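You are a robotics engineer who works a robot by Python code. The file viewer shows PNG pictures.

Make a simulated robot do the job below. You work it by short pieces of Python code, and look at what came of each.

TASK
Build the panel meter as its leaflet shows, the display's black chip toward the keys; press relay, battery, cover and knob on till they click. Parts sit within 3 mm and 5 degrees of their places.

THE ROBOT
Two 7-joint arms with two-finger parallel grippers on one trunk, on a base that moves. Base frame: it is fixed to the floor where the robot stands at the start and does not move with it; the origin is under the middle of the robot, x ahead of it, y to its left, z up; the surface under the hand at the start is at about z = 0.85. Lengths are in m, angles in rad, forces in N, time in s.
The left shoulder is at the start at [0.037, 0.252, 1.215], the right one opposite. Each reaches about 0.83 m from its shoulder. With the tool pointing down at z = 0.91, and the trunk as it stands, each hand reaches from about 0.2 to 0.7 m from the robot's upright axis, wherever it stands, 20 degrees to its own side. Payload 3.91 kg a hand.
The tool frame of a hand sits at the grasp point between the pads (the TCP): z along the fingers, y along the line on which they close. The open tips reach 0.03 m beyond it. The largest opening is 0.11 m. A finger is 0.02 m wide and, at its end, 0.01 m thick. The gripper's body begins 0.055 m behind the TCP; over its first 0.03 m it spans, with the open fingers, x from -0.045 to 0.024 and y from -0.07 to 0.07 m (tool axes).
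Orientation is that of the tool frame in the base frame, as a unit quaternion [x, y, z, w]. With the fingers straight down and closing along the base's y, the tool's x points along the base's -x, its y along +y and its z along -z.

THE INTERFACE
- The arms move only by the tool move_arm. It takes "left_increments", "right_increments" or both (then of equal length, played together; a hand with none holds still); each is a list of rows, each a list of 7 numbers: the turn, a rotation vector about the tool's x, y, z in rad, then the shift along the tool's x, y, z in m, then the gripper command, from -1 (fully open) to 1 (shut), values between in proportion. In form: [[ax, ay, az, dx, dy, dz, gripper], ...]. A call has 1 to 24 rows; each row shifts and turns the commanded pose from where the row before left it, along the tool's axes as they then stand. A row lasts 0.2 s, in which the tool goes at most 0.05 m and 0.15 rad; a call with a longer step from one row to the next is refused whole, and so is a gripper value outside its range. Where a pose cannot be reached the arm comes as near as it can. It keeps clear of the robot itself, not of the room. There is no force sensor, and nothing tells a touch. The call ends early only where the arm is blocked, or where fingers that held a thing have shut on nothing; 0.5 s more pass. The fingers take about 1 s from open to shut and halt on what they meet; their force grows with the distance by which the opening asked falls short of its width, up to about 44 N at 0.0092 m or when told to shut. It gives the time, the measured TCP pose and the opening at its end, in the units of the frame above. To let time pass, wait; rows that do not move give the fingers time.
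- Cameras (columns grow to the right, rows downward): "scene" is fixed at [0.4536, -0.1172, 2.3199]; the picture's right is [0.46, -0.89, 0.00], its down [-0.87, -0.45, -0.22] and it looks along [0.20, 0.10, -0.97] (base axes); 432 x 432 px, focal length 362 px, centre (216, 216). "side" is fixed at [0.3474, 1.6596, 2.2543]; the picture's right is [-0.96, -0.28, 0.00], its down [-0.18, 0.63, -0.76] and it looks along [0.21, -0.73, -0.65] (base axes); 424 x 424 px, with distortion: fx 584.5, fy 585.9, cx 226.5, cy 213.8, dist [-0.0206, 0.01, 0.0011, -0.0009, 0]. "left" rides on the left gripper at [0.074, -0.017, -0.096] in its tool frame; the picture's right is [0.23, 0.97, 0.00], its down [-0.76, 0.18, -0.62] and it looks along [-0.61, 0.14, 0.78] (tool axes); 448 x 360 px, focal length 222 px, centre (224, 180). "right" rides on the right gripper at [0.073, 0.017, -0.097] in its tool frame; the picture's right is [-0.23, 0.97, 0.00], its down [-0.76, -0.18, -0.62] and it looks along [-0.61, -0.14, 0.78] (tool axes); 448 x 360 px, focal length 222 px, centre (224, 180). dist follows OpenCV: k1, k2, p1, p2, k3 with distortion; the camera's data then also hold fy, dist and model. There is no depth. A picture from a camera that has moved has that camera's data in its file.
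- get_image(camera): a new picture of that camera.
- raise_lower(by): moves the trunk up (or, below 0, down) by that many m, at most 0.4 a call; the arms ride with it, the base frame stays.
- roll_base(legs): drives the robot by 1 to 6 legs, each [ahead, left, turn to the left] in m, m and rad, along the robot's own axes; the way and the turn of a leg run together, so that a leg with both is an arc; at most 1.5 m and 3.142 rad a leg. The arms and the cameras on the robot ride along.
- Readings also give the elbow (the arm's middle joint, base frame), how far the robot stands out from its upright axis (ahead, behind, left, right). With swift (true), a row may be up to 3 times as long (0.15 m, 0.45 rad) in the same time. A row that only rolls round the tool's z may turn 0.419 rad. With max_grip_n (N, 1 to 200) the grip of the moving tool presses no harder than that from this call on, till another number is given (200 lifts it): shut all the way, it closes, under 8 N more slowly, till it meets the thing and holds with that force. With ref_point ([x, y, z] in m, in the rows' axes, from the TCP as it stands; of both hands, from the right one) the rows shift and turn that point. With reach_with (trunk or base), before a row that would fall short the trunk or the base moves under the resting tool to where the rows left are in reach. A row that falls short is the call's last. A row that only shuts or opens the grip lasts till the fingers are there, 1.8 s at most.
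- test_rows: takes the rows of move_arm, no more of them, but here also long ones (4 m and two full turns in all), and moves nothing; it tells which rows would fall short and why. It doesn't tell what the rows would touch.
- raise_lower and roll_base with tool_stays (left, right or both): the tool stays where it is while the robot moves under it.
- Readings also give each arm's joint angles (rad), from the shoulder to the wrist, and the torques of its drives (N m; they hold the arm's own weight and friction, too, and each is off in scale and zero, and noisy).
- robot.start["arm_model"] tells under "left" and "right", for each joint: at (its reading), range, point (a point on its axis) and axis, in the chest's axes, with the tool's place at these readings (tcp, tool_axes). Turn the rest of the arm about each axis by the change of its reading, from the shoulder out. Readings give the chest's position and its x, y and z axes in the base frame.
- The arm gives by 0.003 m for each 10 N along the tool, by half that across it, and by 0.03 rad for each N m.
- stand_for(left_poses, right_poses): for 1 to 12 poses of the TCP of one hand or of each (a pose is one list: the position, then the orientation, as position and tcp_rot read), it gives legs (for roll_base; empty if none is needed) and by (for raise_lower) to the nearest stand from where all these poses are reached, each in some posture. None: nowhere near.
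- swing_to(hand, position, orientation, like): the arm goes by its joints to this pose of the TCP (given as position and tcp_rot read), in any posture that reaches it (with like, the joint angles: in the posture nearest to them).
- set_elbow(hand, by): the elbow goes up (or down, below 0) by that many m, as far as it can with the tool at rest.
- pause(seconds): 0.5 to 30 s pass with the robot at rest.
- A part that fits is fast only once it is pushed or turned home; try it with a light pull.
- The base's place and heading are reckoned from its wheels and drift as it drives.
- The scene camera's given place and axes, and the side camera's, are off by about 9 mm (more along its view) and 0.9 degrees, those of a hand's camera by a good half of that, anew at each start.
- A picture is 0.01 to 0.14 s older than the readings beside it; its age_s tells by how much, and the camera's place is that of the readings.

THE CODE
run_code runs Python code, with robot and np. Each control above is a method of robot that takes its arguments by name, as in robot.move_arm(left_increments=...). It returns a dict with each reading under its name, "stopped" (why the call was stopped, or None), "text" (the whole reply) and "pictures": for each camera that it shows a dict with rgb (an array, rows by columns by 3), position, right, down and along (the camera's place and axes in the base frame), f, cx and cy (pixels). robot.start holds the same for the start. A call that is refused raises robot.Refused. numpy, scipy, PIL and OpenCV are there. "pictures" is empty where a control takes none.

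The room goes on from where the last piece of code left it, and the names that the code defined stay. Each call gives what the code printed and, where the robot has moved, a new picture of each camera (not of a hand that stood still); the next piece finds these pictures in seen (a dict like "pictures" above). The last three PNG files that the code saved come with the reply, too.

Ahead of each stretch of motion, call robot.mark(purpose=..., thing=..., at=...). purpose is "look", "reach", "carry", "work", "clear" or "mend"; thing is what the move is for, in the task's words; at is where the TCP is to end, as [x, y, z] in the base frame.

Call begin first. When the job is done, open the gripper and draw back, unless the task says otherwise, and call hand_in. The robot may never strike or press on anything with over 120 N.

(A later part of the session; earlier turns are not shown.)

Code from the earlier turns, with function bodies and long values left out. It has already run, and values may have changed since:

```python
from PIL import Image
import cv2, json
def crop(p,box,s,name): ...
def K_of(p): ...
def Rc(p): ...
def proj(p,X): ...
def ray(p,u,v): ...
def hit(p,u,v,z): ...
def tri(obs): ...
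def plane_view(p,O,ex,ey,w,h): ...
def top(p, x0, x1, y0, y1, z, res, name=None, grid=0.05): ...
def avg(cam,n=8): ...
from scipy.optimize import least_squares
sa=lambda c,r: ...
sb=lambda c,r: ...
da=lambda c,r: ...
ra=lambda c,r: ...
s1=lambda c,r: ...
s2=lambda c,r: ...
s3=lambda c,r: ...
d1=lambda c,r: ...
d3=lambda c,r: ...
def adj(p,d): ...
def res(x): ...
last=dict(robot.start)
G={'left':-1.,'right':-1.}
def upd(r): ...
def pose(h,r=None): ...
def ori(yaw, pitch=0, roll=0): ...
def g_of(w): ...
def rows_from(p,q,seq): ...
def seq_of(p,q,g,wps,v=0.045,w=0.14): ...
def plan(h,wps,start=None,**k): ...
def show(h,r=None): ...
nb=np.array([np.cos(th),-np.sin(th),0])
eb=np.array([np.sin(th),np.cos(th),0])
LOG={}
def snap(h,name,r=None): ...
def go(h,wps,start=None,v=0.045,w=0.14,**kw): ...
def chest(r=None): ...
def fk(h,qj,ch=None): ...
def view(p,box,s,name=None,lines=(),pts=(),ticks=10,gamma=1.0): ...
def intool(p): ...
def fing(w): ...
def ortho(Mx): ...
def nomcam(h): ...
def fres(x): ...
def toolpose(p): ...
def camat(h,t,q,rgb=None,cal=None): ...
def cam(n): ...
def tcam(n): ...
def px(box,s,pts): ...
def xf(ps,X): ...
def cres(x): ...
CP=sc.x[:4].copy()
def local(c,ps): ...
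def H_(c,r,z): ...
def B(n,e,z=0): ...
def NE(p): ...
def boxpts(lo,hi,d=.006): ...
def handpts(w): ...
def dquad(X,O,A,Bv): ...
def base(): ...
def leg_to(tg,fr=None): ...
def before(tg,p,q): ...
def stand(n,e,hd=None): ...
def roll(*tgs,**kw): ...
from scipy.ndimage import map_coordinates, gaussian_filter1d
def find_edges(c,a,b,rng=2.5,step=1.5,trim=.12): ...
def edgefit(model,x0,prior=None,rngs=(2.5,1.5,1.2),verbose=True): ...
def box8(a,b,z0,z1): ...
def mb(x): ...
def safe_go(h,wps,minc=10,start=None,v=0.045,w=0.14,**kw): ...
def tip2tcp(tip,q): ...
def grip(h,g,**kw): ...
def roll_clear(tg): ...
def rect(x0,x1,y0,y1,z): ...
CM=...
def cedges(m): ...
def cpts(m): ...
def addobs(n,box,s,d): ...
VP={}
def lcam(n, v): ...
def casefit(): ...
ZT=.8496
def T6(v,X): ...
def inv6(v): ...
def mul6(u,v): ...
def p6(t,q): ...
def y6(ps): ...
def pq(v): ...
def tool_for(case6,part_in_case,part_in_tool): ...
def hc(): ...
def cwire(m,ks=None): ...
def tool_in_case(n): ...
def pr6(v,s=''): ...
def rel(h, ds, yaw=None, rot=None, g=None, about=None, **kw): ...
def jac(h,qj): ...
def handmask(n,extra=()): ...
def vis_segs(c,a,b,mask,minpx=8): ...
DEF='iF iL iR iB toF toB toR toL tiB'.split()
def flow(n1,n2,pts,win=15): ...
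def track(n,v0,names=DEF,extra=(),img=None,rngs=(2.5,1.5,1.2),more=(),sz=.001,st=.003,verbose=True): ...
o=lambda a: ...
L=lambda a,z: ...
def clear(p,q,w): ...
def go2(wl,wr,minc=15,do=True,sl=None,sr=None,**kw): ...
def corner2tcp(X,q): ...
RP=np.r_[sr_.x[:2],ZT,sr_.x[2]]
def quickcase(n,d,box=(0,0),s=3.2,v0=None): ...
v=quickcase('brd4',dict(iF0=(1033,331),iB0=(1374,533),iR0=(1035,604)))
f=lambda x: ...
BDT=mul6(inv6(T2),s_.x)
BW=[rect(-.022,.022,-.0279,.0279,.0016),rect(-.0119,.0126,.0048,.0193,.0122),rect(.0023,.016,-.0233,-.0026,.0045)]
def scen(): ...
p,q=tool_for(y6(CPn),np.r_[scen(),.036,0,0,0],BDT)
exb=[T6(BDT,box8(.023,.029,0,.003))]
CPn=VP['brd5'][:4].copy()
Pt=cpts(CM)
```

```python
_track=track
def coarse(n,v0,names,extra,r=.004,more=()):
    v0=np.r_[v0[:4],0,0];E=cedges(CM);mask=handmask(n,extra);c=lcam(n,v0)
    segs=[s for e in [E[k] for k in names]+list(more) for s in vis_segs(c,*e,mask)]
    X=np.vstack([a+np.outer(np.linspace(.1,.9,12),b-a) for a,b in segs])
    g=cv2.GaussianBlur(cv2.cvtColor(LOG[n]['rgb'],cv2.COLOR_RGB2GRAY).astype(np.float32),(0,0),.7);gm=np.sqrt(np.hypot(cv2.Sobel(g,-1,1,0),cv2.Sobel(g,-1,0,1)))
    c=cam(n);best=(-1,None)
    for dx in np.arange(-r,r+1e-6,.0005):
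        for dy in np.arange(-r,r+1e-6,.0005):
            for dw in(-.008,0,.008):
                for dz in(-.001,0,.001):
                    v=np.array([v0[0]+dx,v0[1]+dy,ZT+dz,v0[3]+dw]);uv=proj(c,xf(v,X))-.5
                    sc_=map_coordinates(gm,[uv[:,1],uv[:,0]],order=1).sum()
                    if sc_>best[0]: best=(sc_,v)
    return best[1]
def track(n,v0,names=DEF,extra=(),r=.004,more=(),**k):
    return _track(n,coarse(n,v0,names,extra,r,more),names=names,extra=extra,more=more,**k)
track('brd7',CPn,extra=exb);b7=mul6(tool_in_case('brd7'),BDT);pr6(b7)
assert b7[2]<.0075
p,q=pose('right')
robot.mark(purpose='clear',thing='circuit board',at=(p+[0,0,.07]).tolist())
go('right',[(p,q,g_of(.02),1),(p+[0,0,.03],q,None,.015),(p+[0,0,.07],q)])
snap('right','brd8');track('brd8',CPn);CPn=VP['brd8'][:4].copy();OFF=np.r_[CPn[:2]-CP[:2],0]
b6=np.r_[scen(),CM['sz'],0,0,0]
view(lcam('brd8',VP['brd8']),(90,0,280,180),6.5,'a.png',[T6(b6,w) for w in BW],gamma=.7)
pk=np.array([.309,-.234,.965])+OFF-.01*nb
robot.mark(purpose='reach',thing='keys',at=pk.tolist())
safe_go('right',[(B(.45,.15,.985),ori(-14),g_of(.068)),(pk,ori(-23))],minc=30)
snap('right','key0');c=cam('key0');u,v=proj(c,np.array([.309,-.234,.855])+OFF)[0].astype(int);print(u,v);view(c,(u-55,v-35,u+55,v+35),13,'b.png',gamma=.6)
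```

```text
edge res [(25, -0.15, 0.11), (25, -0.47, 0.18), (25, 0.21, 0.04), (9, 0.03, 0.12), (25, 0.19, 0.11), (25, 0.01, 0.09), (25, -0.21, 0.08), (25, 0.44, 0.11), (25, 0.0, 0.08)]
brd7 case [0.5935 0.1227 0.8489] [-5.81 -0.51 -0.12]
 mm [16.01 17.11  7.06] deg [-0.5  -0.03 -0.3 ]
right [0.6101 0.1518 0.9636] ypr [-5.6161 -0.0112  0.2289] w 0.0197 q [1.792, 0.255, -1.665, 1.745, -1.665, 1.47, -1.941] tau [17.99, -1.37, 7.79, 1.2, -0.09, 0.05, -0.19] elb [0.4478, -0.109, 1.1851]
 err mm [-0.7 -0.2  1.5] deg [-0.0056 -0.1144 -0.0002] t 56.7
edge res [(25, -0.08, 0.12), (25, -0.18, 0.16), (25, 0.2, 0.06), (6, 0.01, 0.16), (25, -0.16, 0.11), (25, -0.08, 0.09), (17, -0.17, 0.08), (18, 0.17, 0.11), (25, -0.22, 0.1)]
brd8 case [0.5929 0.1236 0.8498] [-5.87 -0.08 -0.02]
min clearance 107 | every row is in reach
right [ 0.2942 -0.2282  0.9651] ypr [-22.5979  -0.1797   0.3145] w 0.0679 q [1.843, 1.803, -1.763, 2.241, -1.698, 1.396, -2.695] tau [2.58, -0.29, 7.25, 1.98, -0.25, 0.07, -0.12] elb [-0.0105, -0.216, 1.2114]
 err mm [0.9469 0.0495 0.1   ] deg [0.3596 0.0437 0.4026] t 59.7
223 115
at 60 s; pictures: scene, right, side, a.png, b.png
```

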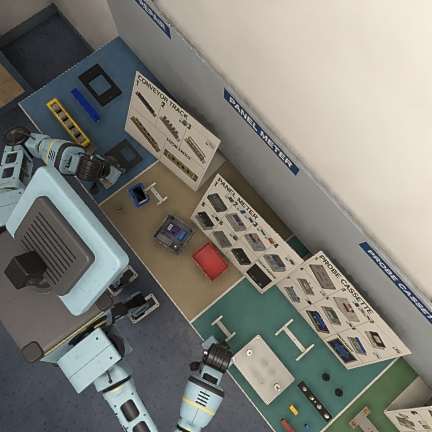

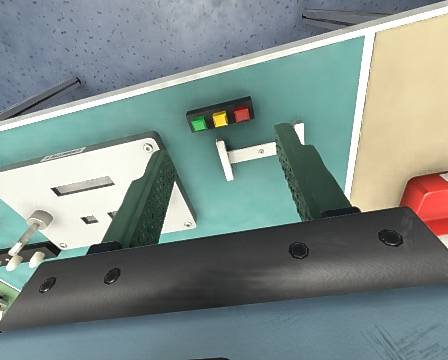

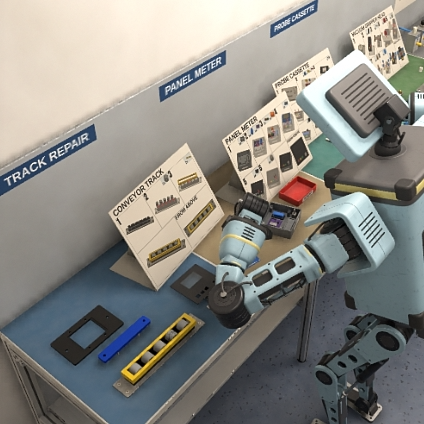

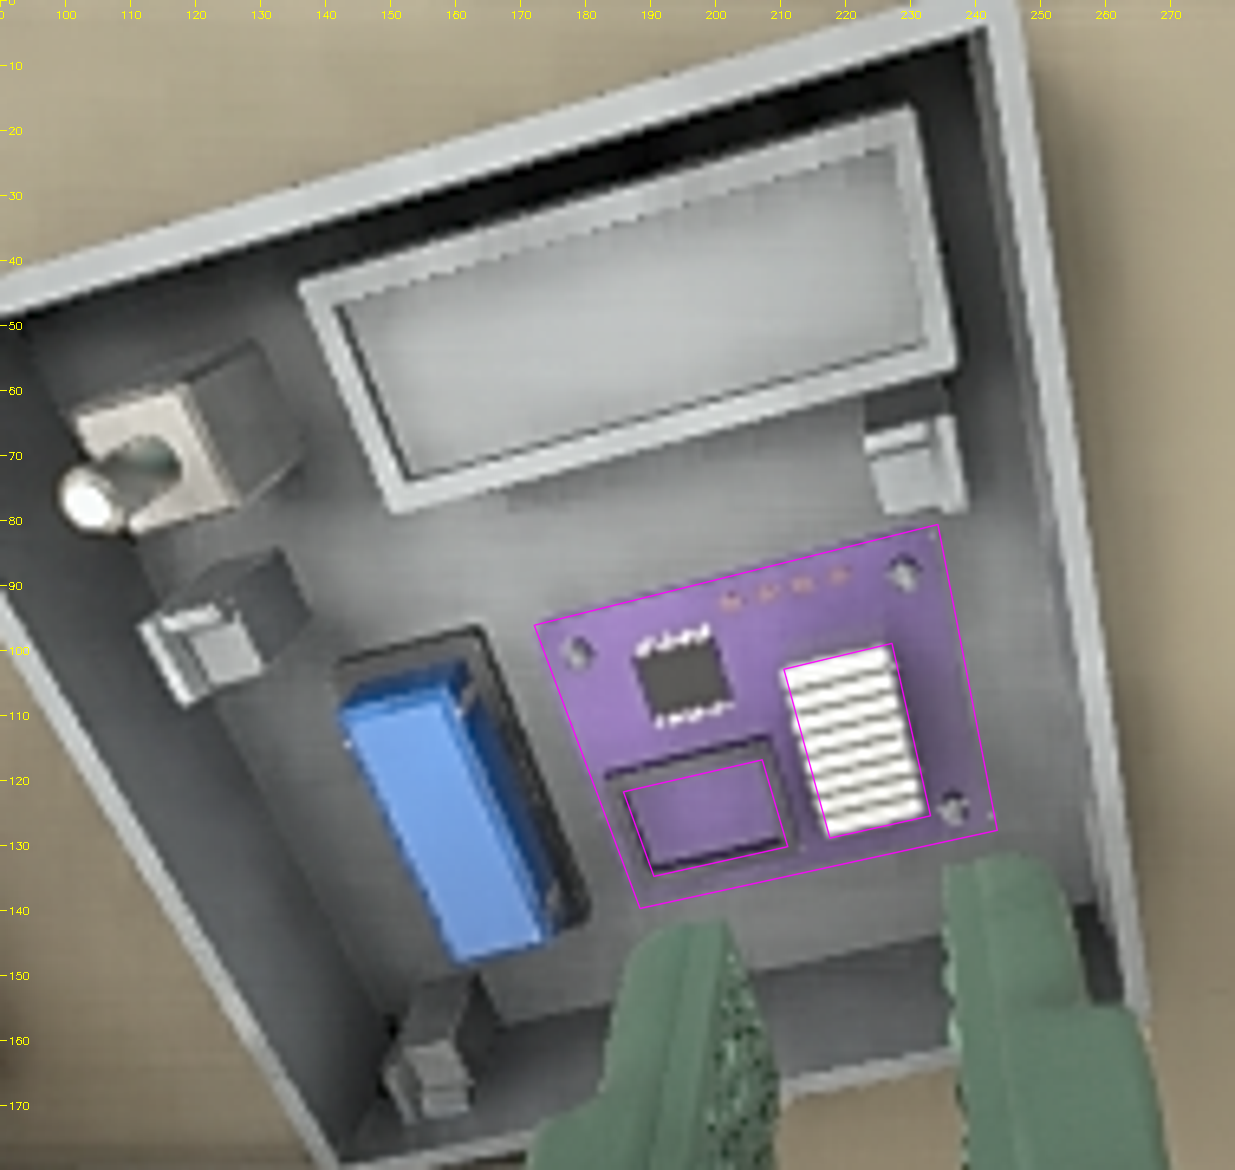

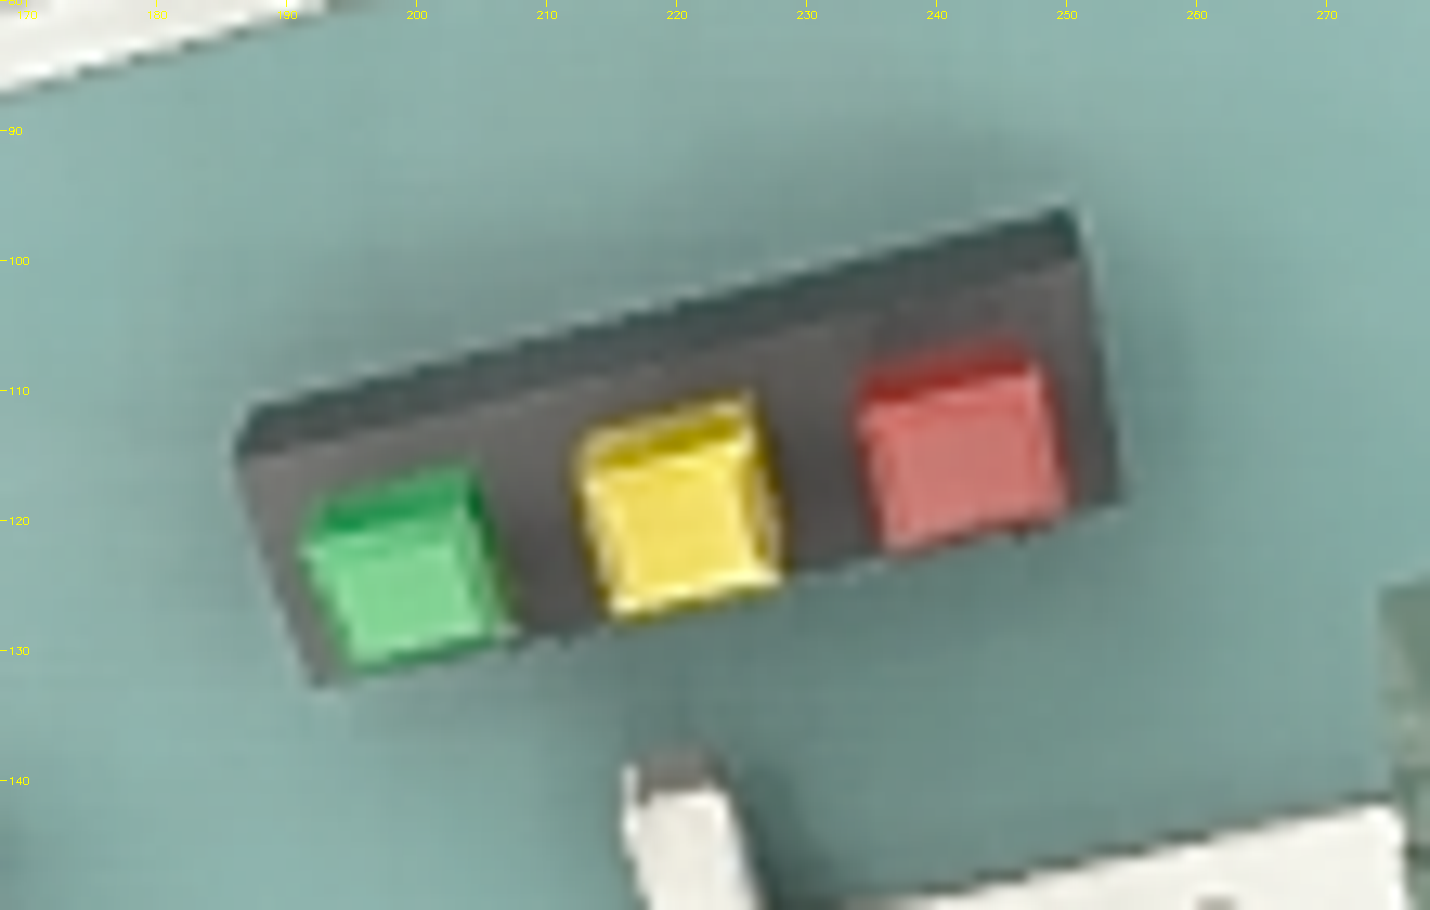

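```python
ck=cam('key0');ok0=px((168,80),13,[(253,407),(1071,203),(229,464),(1086,256),(1124,502),(312,692)])
f=lambda x:np.r_[(proj(ck,xf([x[0],x[1],ZT,x[2]],box8(x[3],x[4],0,x[5])[[0,1,4,5,6,7]]))-ok0).ravel()]
sk=least_squares(f,[.30,-.23,-.4,.009,.03,.01]);print(sk.x,np.degrees(sk.x[2]),sk.fun.round(1))
KP=np.r_[sk.x[:2],ZT,sk.x[2]];cl=local(ck,KP);L=lambda a,z:np.round(hit(cl,*px((168,80),13,a),z/1000)*1000,1).tolist()
print('base',[L(a,sk.x[5]*1000) for a in[(316,497),(474,460),(858,374),(1030,333)]])
for z in(15,17,19): print('shoulder',[L(a,z) for a in[(299,541),(1043,362),(350,676),(1068,520)]])
```

```text
[ 0.3002 -0.234  -0.3898  0.009   0.0308  0.0112] -22.335435376118685 [-0.2 -0.1 -0.1  0.   0.1  0.1 -0.   0.   0.2  0.   0.1 -0.1]
base [[-5.3, -25.7, 11.2], [-5.2, -13.9, 11.2], [-4.8, 14.0, 11.2], [-4.7, 26.1, 11.2]]
shoulder [[-3.9, -27.0, 15.0], [-4.0, 26.6, 15.0], [6.9, -26.8, 15.0], [7.7, 26.3, 15.0]]
shoulder [[-4.7, -26.5, 17.0], [-4.7, 26.5, 17.0], [6.0, -26.3, 17.0], [6.8, 26.3, 17.0]]
shoulder [[-5.5, -26.0, 19.0], [-5.5, 26.4, 19.0], [5.1, -25.8, 19.0], [5.9, 26.2, 19.0]]
at 60 s; pictures: none, as the robot has not moved
```

```python
qg=ori(np.degrees(KP[3]),0);pg=tip2tcp(xf(KP,[0,0,.013]),qg)
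robot.mark(purpose='reach',thing='keys',at=pg.tolist())
safe_go('right',[(pg+[0,0,.02],qg,g_of(.064),.03),(pg,qg,None,.01)],start=toolpose(LOG['key0']),minc=10)
snap('right','key1');print(toolpose(LOG['key1'])[0]-pg)
KX=box8(.009,.0308,0,.0112)
view(local(cam('key1'),KP),(140,100,300,190),9,'a.png',[KX[[4,0,1,5,6,7,4,5]]],gamma=.7)
```

```text
min clearance 238 | every row is in reach
right [ 0.2982 -0.2363  0.8922] ypr [-22.5973  -0.045   -0.3594] w 0.0638 q [1.712, 1.703, -1.885, 2.143, -1.829, 1.173, -2.651] tau [2.91, 0.67, 6.67, 1.75, -0.34, -0.11, -0.16] elb [0.0179, -0.2334, 1.2096]
 err mm [-1.9782 -2.3184 -0.4   ] deg [-0.3149  0.1789 -0.262 ] t 60.9
[-0.0013 -0.0016 -0.0005]
at 61 s; pictures: scene, right, side, a.png
```

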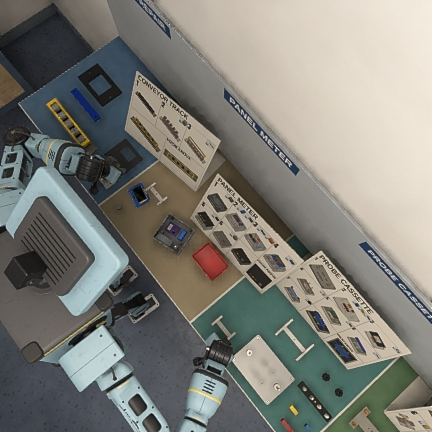

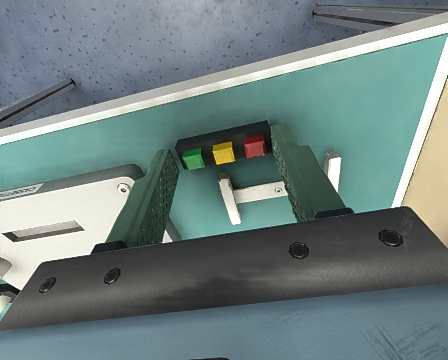

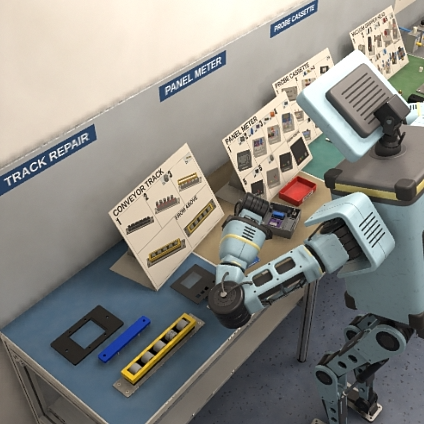

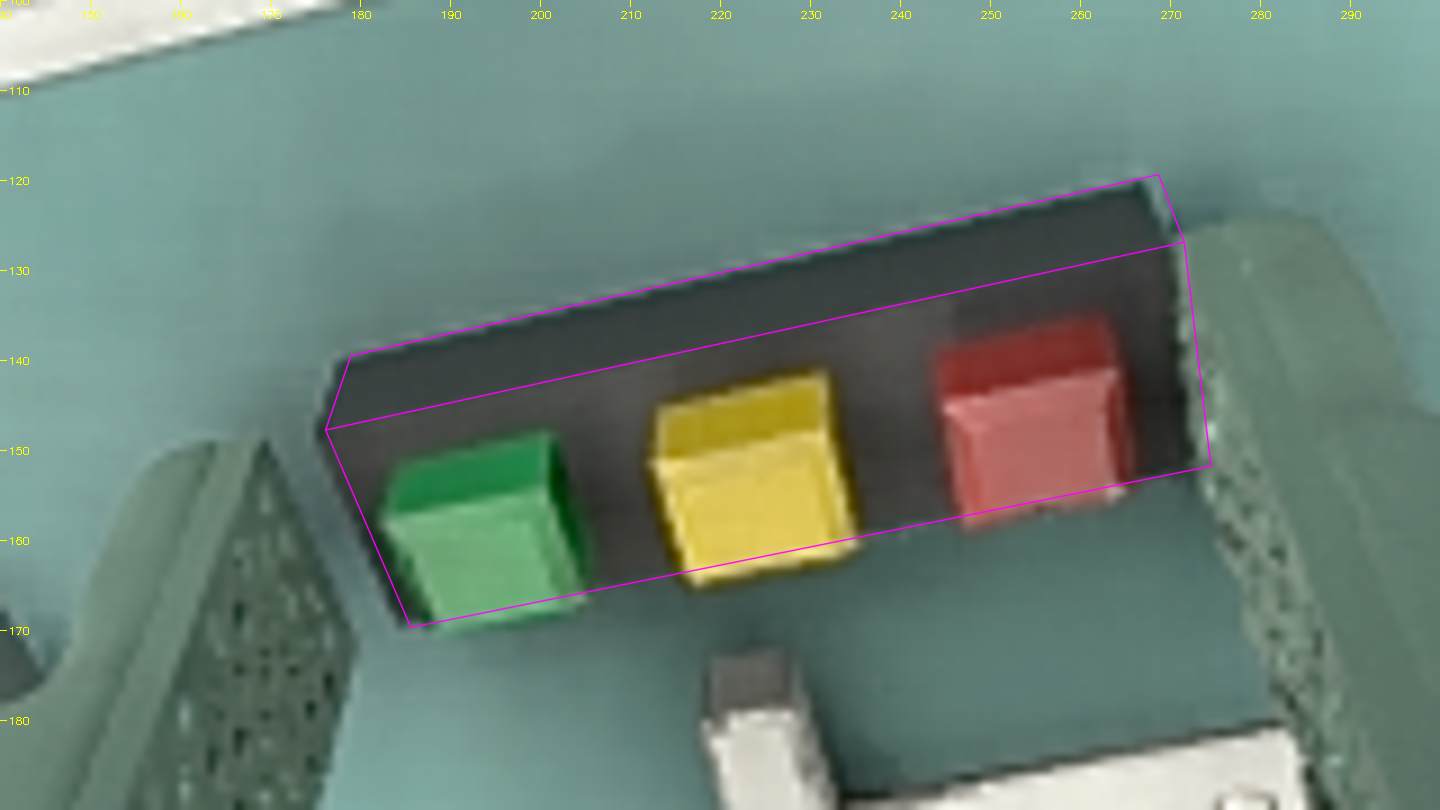

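```python
p,q=pose('right');p2=p+.001*eb+[0,0,.0006]
upd(robot.move_arm(right_increments=rows_from(p,q,[(p2,q,G['right']),(p2,q,1)]),max_grip_n=16));G['right']=1;show('right')
snap('right','key2')
assert .048<last['right_gripper_width']<.055
def tcen(): return np.array([(CM['tx0']+CM['tx1'])/2,(CM['ty0']+CM['ty1'])/2])
qh=ori(np.degrees(CPn[3]));ph=tip2tcp(xf(CPn,[*tcen(),.0132+.043]),qh)
robot.mark(purpose='carry',thing='keys',at=ph.tolist())
p,q=pose('right')
safe_go('right',[(p+[0,0,.06],q,1,.03),(B(.43,.15,.975),ori(-14),1),(ph+[0,0,.03],qh,1),(ph,qh,1,.015)],minc=30)
snap('right','key3')
Image.fromarray(np.vstack([view(tcam(n),(150,110,290,180),10,gamma=.6) for n in('key2','key3')])).save('a.png')
```

```text
right [ 0.2998 -0.2334  0.8931] ypr [-22.5973  -0.0226  -0.4717] w 0.0515 q [1.712, 1.703, -1.883, 2.15, -1.831, 1.176, -2.644] tau [4.49, 2.04, 7.05, 1.7, -0.18, -0.07, -0.24] elb [0.0179, -0.2334, 1.2096]
min clearance 138 | every row is in reach
right [0.5579 0.1446 0.9369] ypr [-5.8443  0.2113  0.3549] w 0.0515 q [1.756, 0.347, -1.719, 1.95, -1.744, 1.431, -1.813] tau [15.98, -0.48, 7.6, 1.63, -0.19, -0.16, -0.24] elb [0.424, -0.1306, 1.1734]
 err mm [ 1.3162 -0.8748  0.9189] deg [ 0.3315 -0.2464  0.0291] t 66.3
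at 66 s; pictures: scene, right, side, a.png
```

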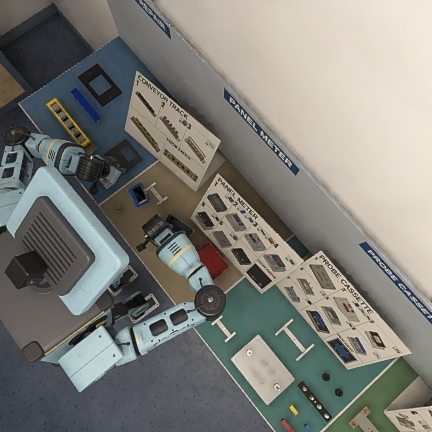

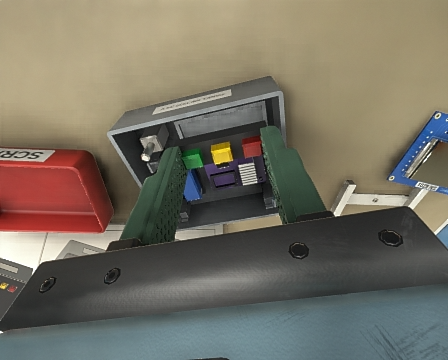

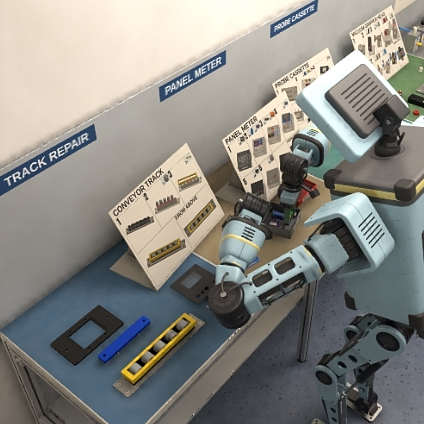

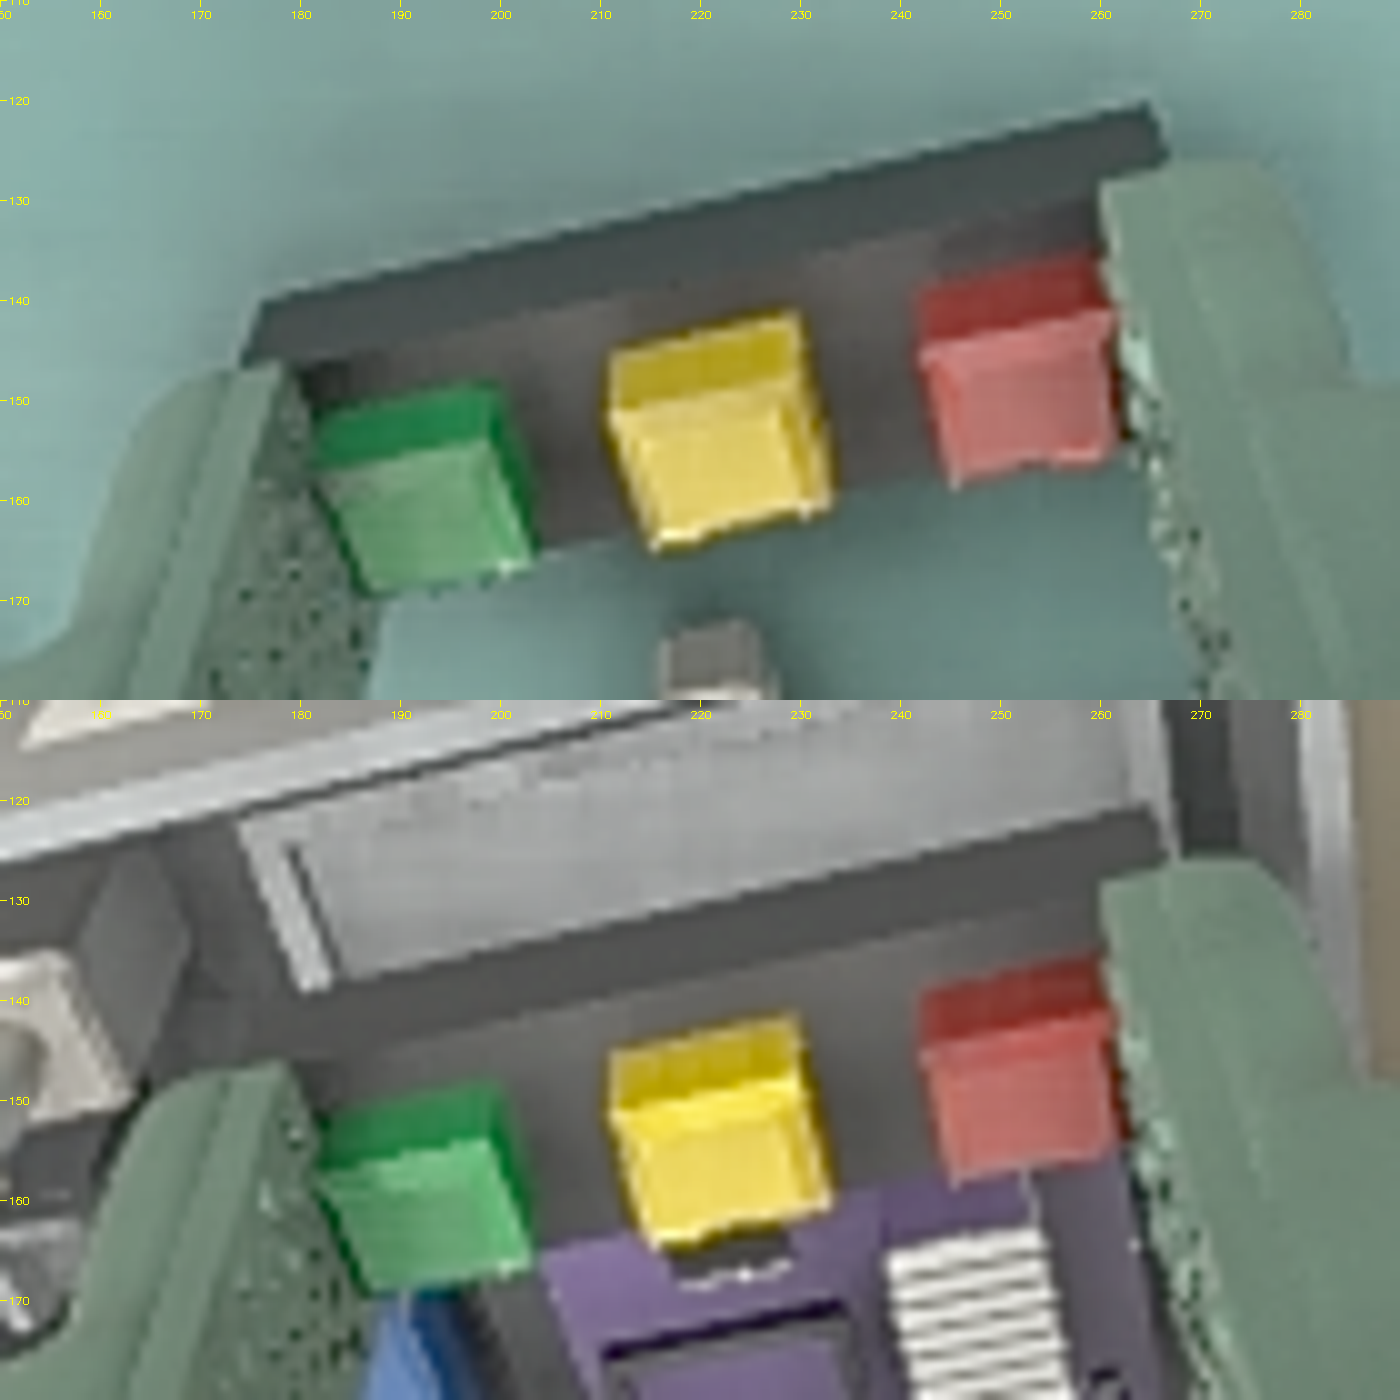

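```python
tc=tcam('key2');T2=p6(*toolpose(LOG['key2']))
o2=px((150,110),10,[(261,301),(1150,101)])
def mk(x):
    X=T6(mul6(inv6(T2),x[:6]),box8(.009,x[6],0,.0112));return [(tc,X[0],X[1])]
def pk_(x):
    X=T6(mul6(inv6(T2),x[:6]),box8(.009,x[6],0,.0112));return np.r_[(proj(tc,X[:2])-o2).ravel()/.3,(x[2]-ZT)/.0003,x[3]/.004,x[4]/.004]
x=edgefit(mk,np.r_[y6(KP),.0308],pk_,rngs=(3,2,1.2));KT=mul6(inv6(T2),x[:6]);print(x);pr6(KT)
exk=[T6(KT,box8(.01,.032,0,.02))]
KN='iF iL iR iB gF oR oL'.split()
track('key3',CPn,names=KN,extra=exk,r=.002,img='a.png');k3=mul6(tool_in_case('key3'),KT);pr6(k3);print(tcen())
d=(np.r_[tcen(),.0305]-k3[:3])*1000
assert abs(d[:2]).max()<3
rel('right',[(d[0],d[1],d[2]*.3),(0,0,d[2]*.4),(0,0,d[2]*.3)],rot=-np.degrees(k3[3:])*[.5,.5,1],about=KT[:3])
snap('right','key4');track('key4',CPn,names=KN,extra=exk,r=.002);k4=mul6(tool_in_case('key4'),KT);pr6(k4)
view(lcam('key4',VP['key4']),(150,105,290,175),10,'b.png',cwire(CM,['ti']),gamma=.7)
```

```text
edge res [(25, -0.0, 0.12)]
[ 0.3009 -0.2343  0.8496  0.      0.     -0.3901  0.0309]
 mm [-1.04 -0.09 43.54] deg [  0.48 179.97  -0.68]
edge res [(25, -0.09, 0.09), (7, -0.01, 0.13), (17, 0.02, 0.07), (25, 0.1, 0.14), (25, 0.16, 0.1), (21, -0.08, 0.07), (13, -0.03, 0.14)]
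key3 case [0.592  0.1244 0.849 ] [-5.95  0.02 -0.02]
 mm [-34.66  17.21  44.19] deg [ 0.79 -0.22  0.38]
[-0.0384  0.018 ]
Traceback (most recent call last):
  File "code52", line 12, in <module>
    assert abs(d[:2]).max()<3
           ^^^^^^^^^^^^^^^^^^
AssertionError
at 66 s; pictures: a.png
```

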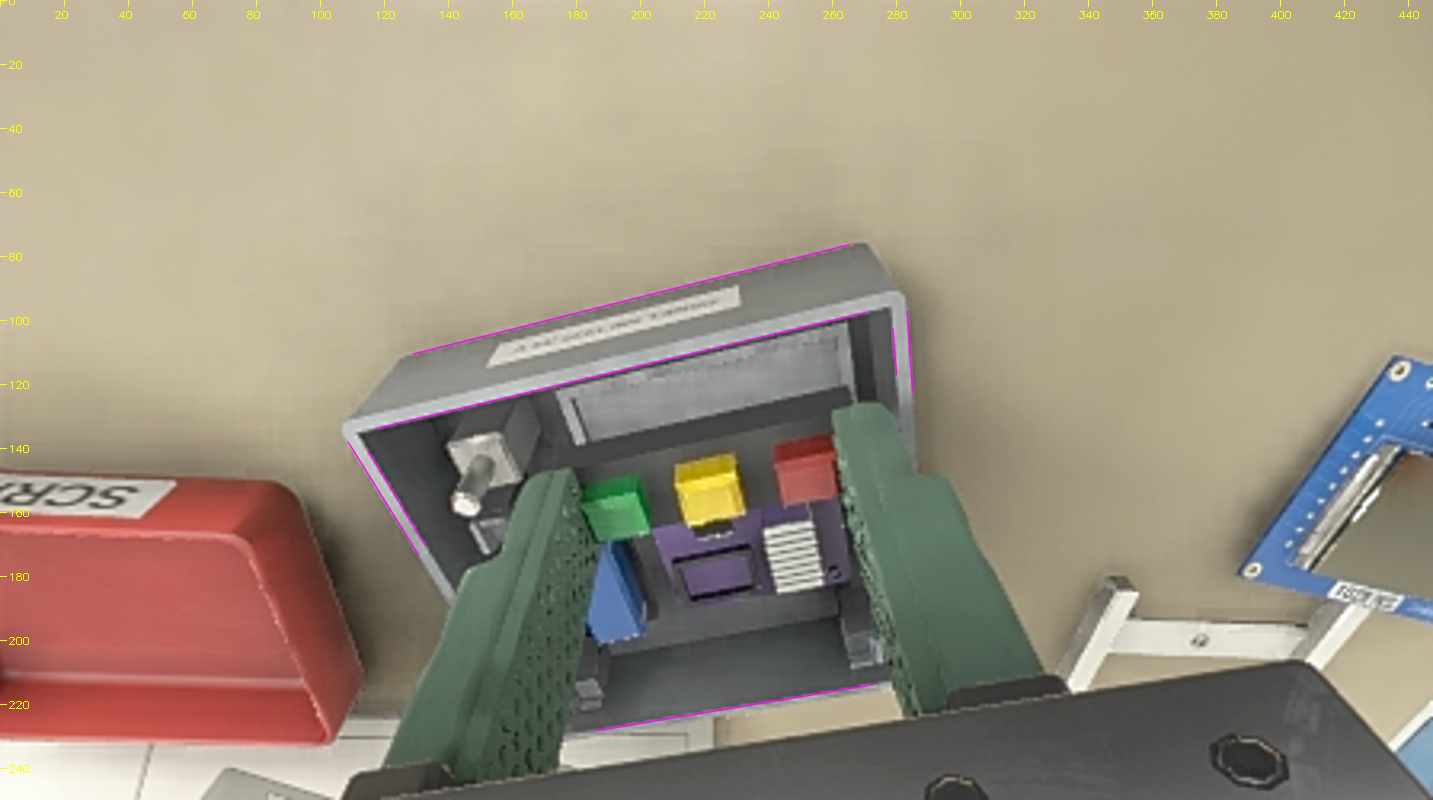

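```python
rel('right',[(d[0]+.2,d[1],d[2]*.3),(0,0,d[2]*.4),(0,0,d[2]*.3)],rot=-np.degrees(k3[3:])*[.5,.5,1],about=KT[:3])
snap('right','key4');track('key4',CPn,names=KN,extra=exk,r=.002);k4=mul6(tool_in_case('key4'),KT);pr6(k4)
c=lcam('key4',VP['key4'])
Image.fromarray(np.vstack([view(c,(150,105,290,160),10,None,L_,gamma=.7) for L_ in([],cwire(CM,['ti'])+[T6(k4,KX)[[0,1]]])])).save('b.png')
```

```text
right [0.5532 0.146  0.9236] ypr [-6.423  -0.0952 -0.3498] w 0.0515 q [1.737, 0.337, -1.742, 1.948, -1.772, 1.428, -1.789] tau [16.36, -0.58, 7.69, 1.87, -0.26, -0.14, -0.29] elb [0.4247, -0.1296, 1.1672]
 stopped None moved mm [ -4.8186   0.9116 -13.3   ] asked [ -3.4406   1.0943 -13.6886]
edge res [(25, -0.02, 0.09), (14, 0.11, 0.06), (25, 0.03, 0.1), (18, -0.1, 0.06), (6, 0.01, 0.13)]
key4 case [0.5913 0.1242 0.8493] [-6.08 -0.    0.01]
 mm [-39.3   17.75  31.4 ] deg [ 0.07  0.04 -0.02]
at 67 s; pictures: scene, right, side, b.png
```

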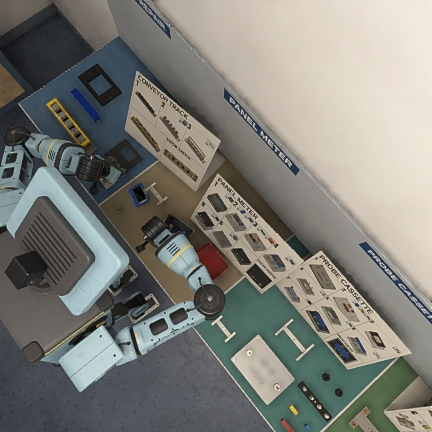

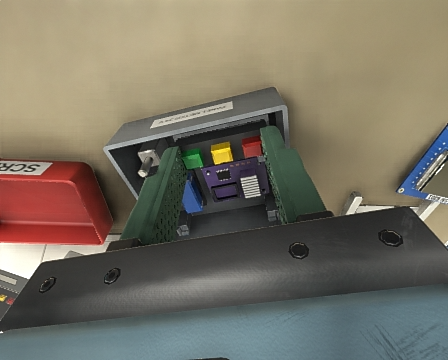

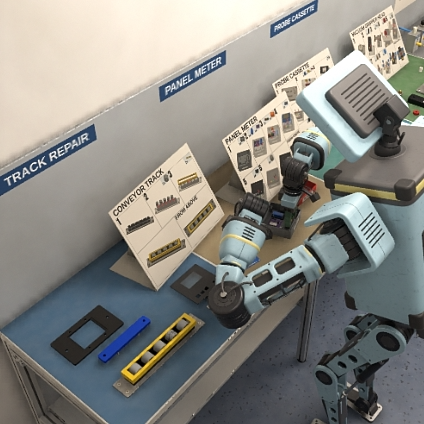

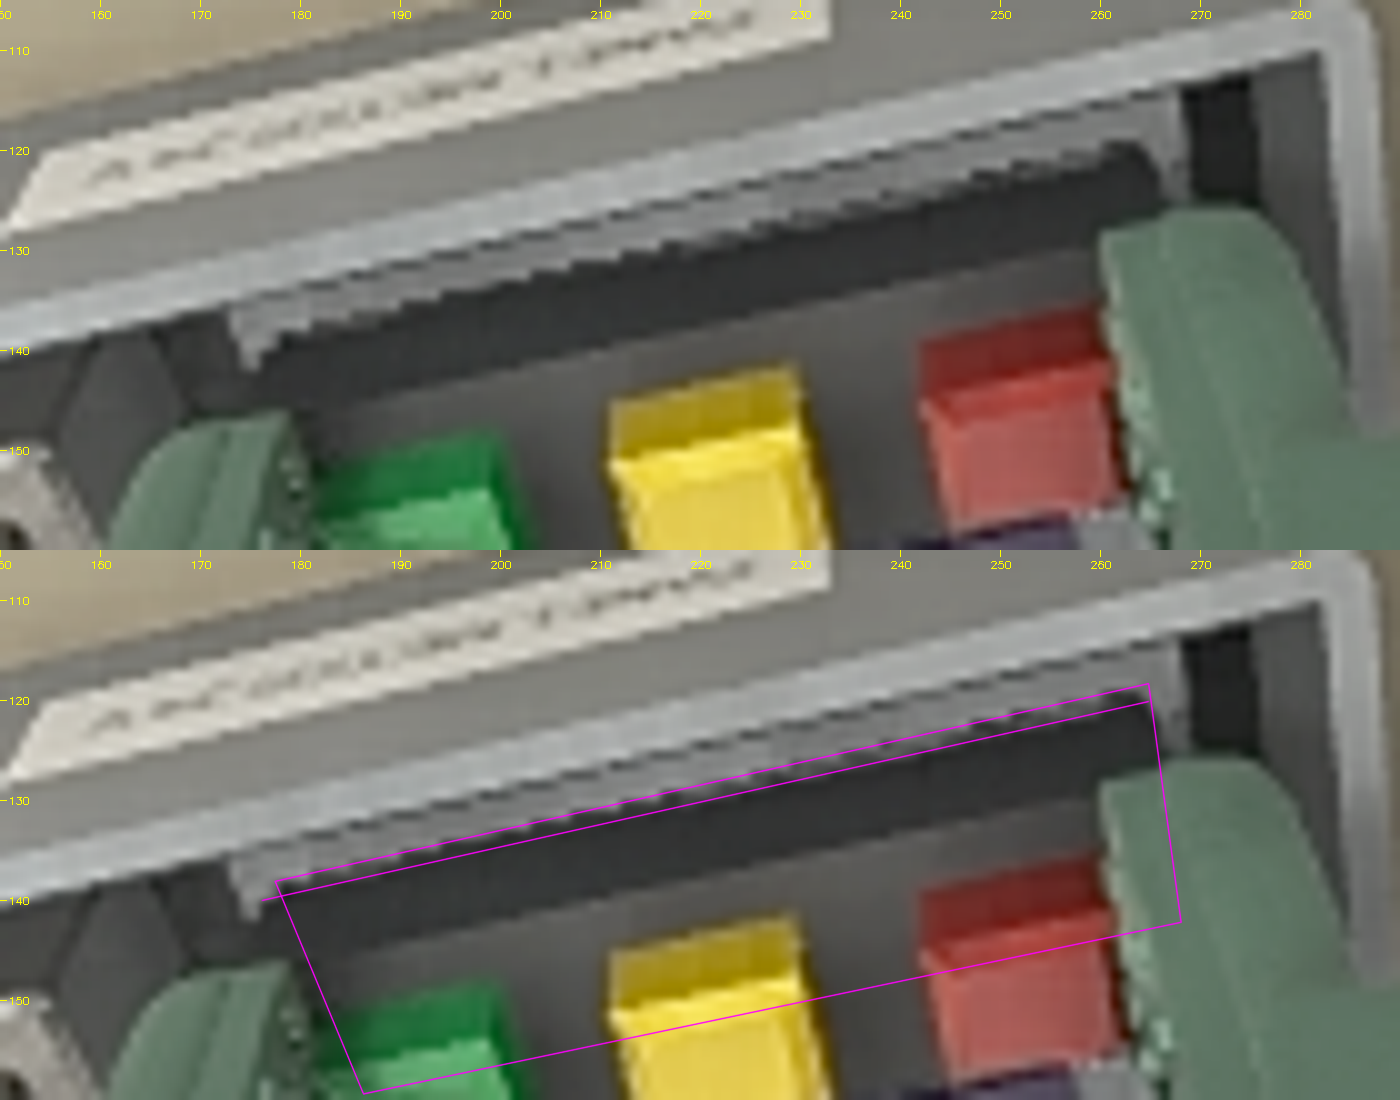

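```python
rel('right',[(1.0,.2,-1.5),(0,0,-2),(0,0,-2),(0,0,-1.9)])
snap('right','key5');track('key5',VP['key4'],names=KN,extra=exk,r=.002);k5=mul6(tool_in_case('key5'),KT);pr6(k5)
c=lcam('key5',VP['key5'])
Image.fromarray(np.vstack([view(c,(150,110,290,165),10,None,L_,gamma=.7) for L_ in([],cwire(CM,['ti'])+[T6(k5,KX)[[4,5]]])])).save('b.png')
```

```text
right [0.5552 0.1461 0.9162] ypr [-6.423  -0.0952 -0.3498] w 0.0515 q [1.724, 0.333, -1.751, 1.936, -1.787, 1.417, -1.796] tau [16.57, -1.16, 7.66, 2.03, -0.22, -0.03, -0.21] elb [0.428, -0.1307, 1.1614]
 stopped None moved mm [ 1.9793  0.3042 -7.4   ] asked [ 1.   0.2 -7.4]
edge res [(25, -0.04, 0.09), (16, 0.06, 0.06), (25, 0.05, 0.09), (21, -0.05, 0.07), (4, -0.01, 0.17)]
key5 case [0.5923 0.124  0.8484] [-6.13 -0.03  0.01]
 mm [-38.06  17.98  23.59] deg [0.05 0.05 0.04]
at 68 s; pictures: scene, right, side, b.png
```

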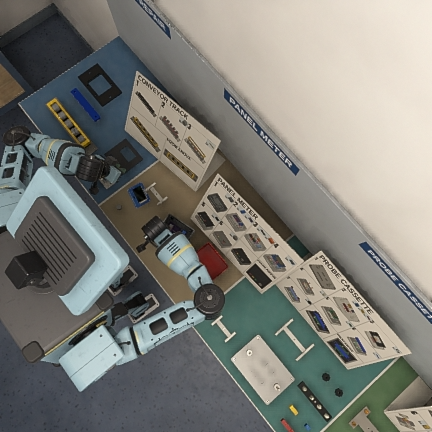

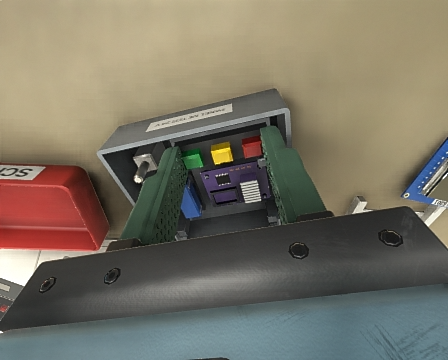

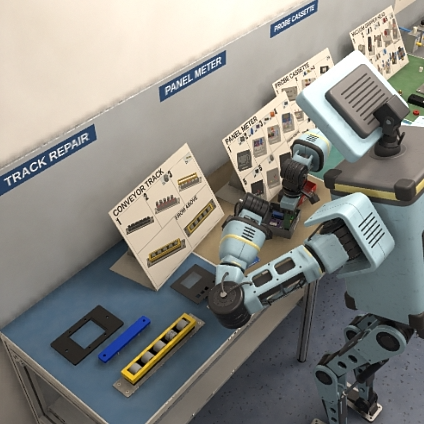

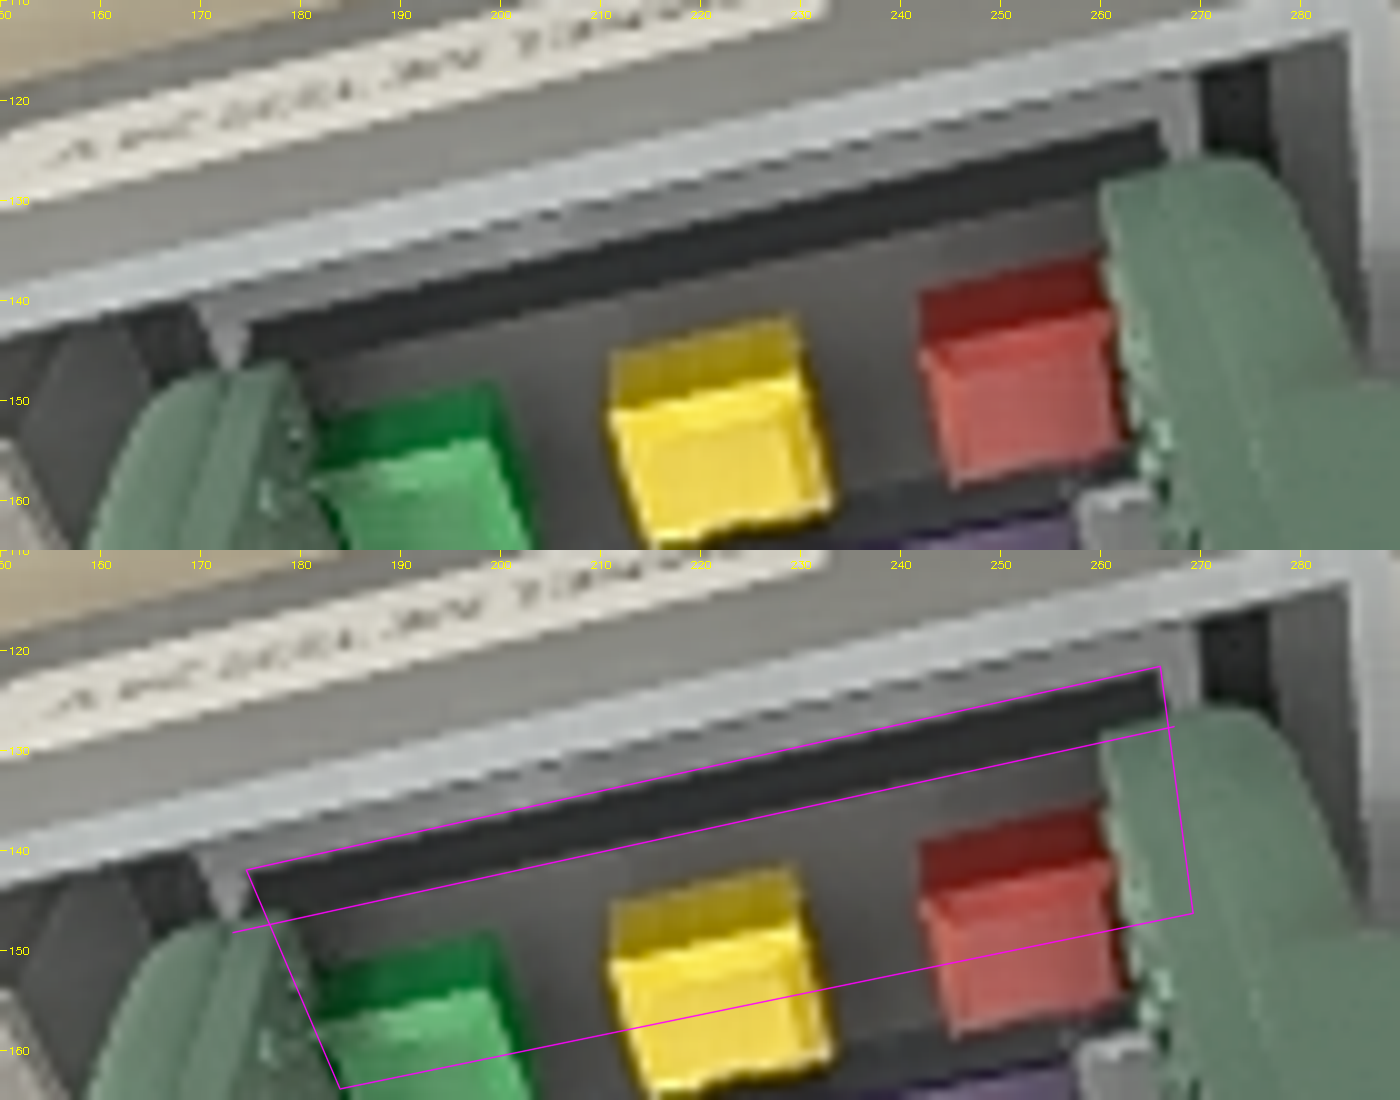

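```python
p,q=pose('right')
robot.mark(purpose='clear',thing='keys',at=(p+[0,0,.05]).tolist())
go('right',[(p-[0,0,.0003],q,g_of(.0565),1),(p-[0,0,.0003],q,None,1),(p+[0,0,.016],q,None,.009),(p+[0,0,.05],q)])
snap('right','key6');track('key6',VP['key5'],names=KN,r=.002);CPn=VP['key6'][:4].copy();CPn[2]=ZT
k6=np.r_[tcen(),.0236,0,0,0]
view(lcam('key6',VP['key6']),(110,60,290,220),7,'a.png',[T6(k6,KX)[[4,5,6,7,4]]],gamma=.7)
# relay in the left hand
tc=tcam('rel4');T2=p6(*toolpose(LOG['rel3']));RX=box8(.0064,.0102,0,.013)
o4=px((185,90),18,[(410,320),(975,438),(368,607),(958,727),(868,932)])
f=lambda x:np.r_[(proj(tc,T6(mul6(inv6(T2),x),RX[[0,1,4,5,6]]))-o4).ravel()/.3,(x[2]-ZT)/.0005,x[3]/.008,x[4]/.008]
s_=least_squares(f,y6(RP),x_scale=1e-3);print(s_.x,s_.fun.round(1));RT=mul6(inv6(T2),s_.x);pr6(RT);print('corner in relay',T6(inv6(RT),[[.0096,.01,.03],[.0096,-.01,.03]])*1000)
# socket from the picture after the board was set
cl=lcam('brd8',VP['brd8']);zs=CM['sz']+.0045
def ms(x):
    r=rect(x[0]-x[2],x[0]+x[2],x[1]-x[3],x[1]+x[3],zs);return [(cl,r[i],r[i+1]) for i in range(4)]
SC=scen()+[.00915,-.01295];print(SC)
view(cl,(175,105,220,145),28,'b.png',[rect(SC[0]-.0068,SC[0]+.0068,SC[1]-.0103,SC[1]+.0103,zs),rect(SC[0]-.009,SC[0]+.009,SC[1]-.0125,SC[1]+.0125,zs)],gamma=.8)
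```

```text
right [0.5536 0.1453 0.9659] ypr [-6.423  -0.0952 -0.3498] w 0.0562 q [1.799, 0.346, -1.677, 1.977, -1.688, 1.484, -1.785] tau [16.23, -0.84, 7.88, 1.33, -0.21, -0.08, -0.26] elb [0.4259, -0.1352, 1.187]
 err mm [-1.6 -0.8 -0.3] deg [0. 0. 0.] t 70.1
edge res [(25, -0.01, 0.1), (12, 0.01, 0.14), (16, 0.04, 0.06), (25, 0.11, 0.14), (25, 0.07, 0.09), (18, -0.1, 0.08), (14, -0.06, 0.12)]
key6 case [0.5917 0.1237 0.8493] [-6.03  0.02 -0.08]
[ 1.1546  0.5288  0.8492 -0.0049  0.002  -0.3706] [ 0.3 -0.5  0.4 -0.4 -0.5  0.  -0.4 -0.4  0.2  1.5 -0.7 -0.6  0.3]
 mm [ 8.77 -0.15 40.14] deg [  -0.8  -155.13   -0.38]
corner in relay [[-4.9296 10.1344  8.9149]
 [-5.1054 -9.8644  8.7776]]
[0.0253 0.0051]
at 70 s; pictures: scene, right, side, a.png, b.png
```

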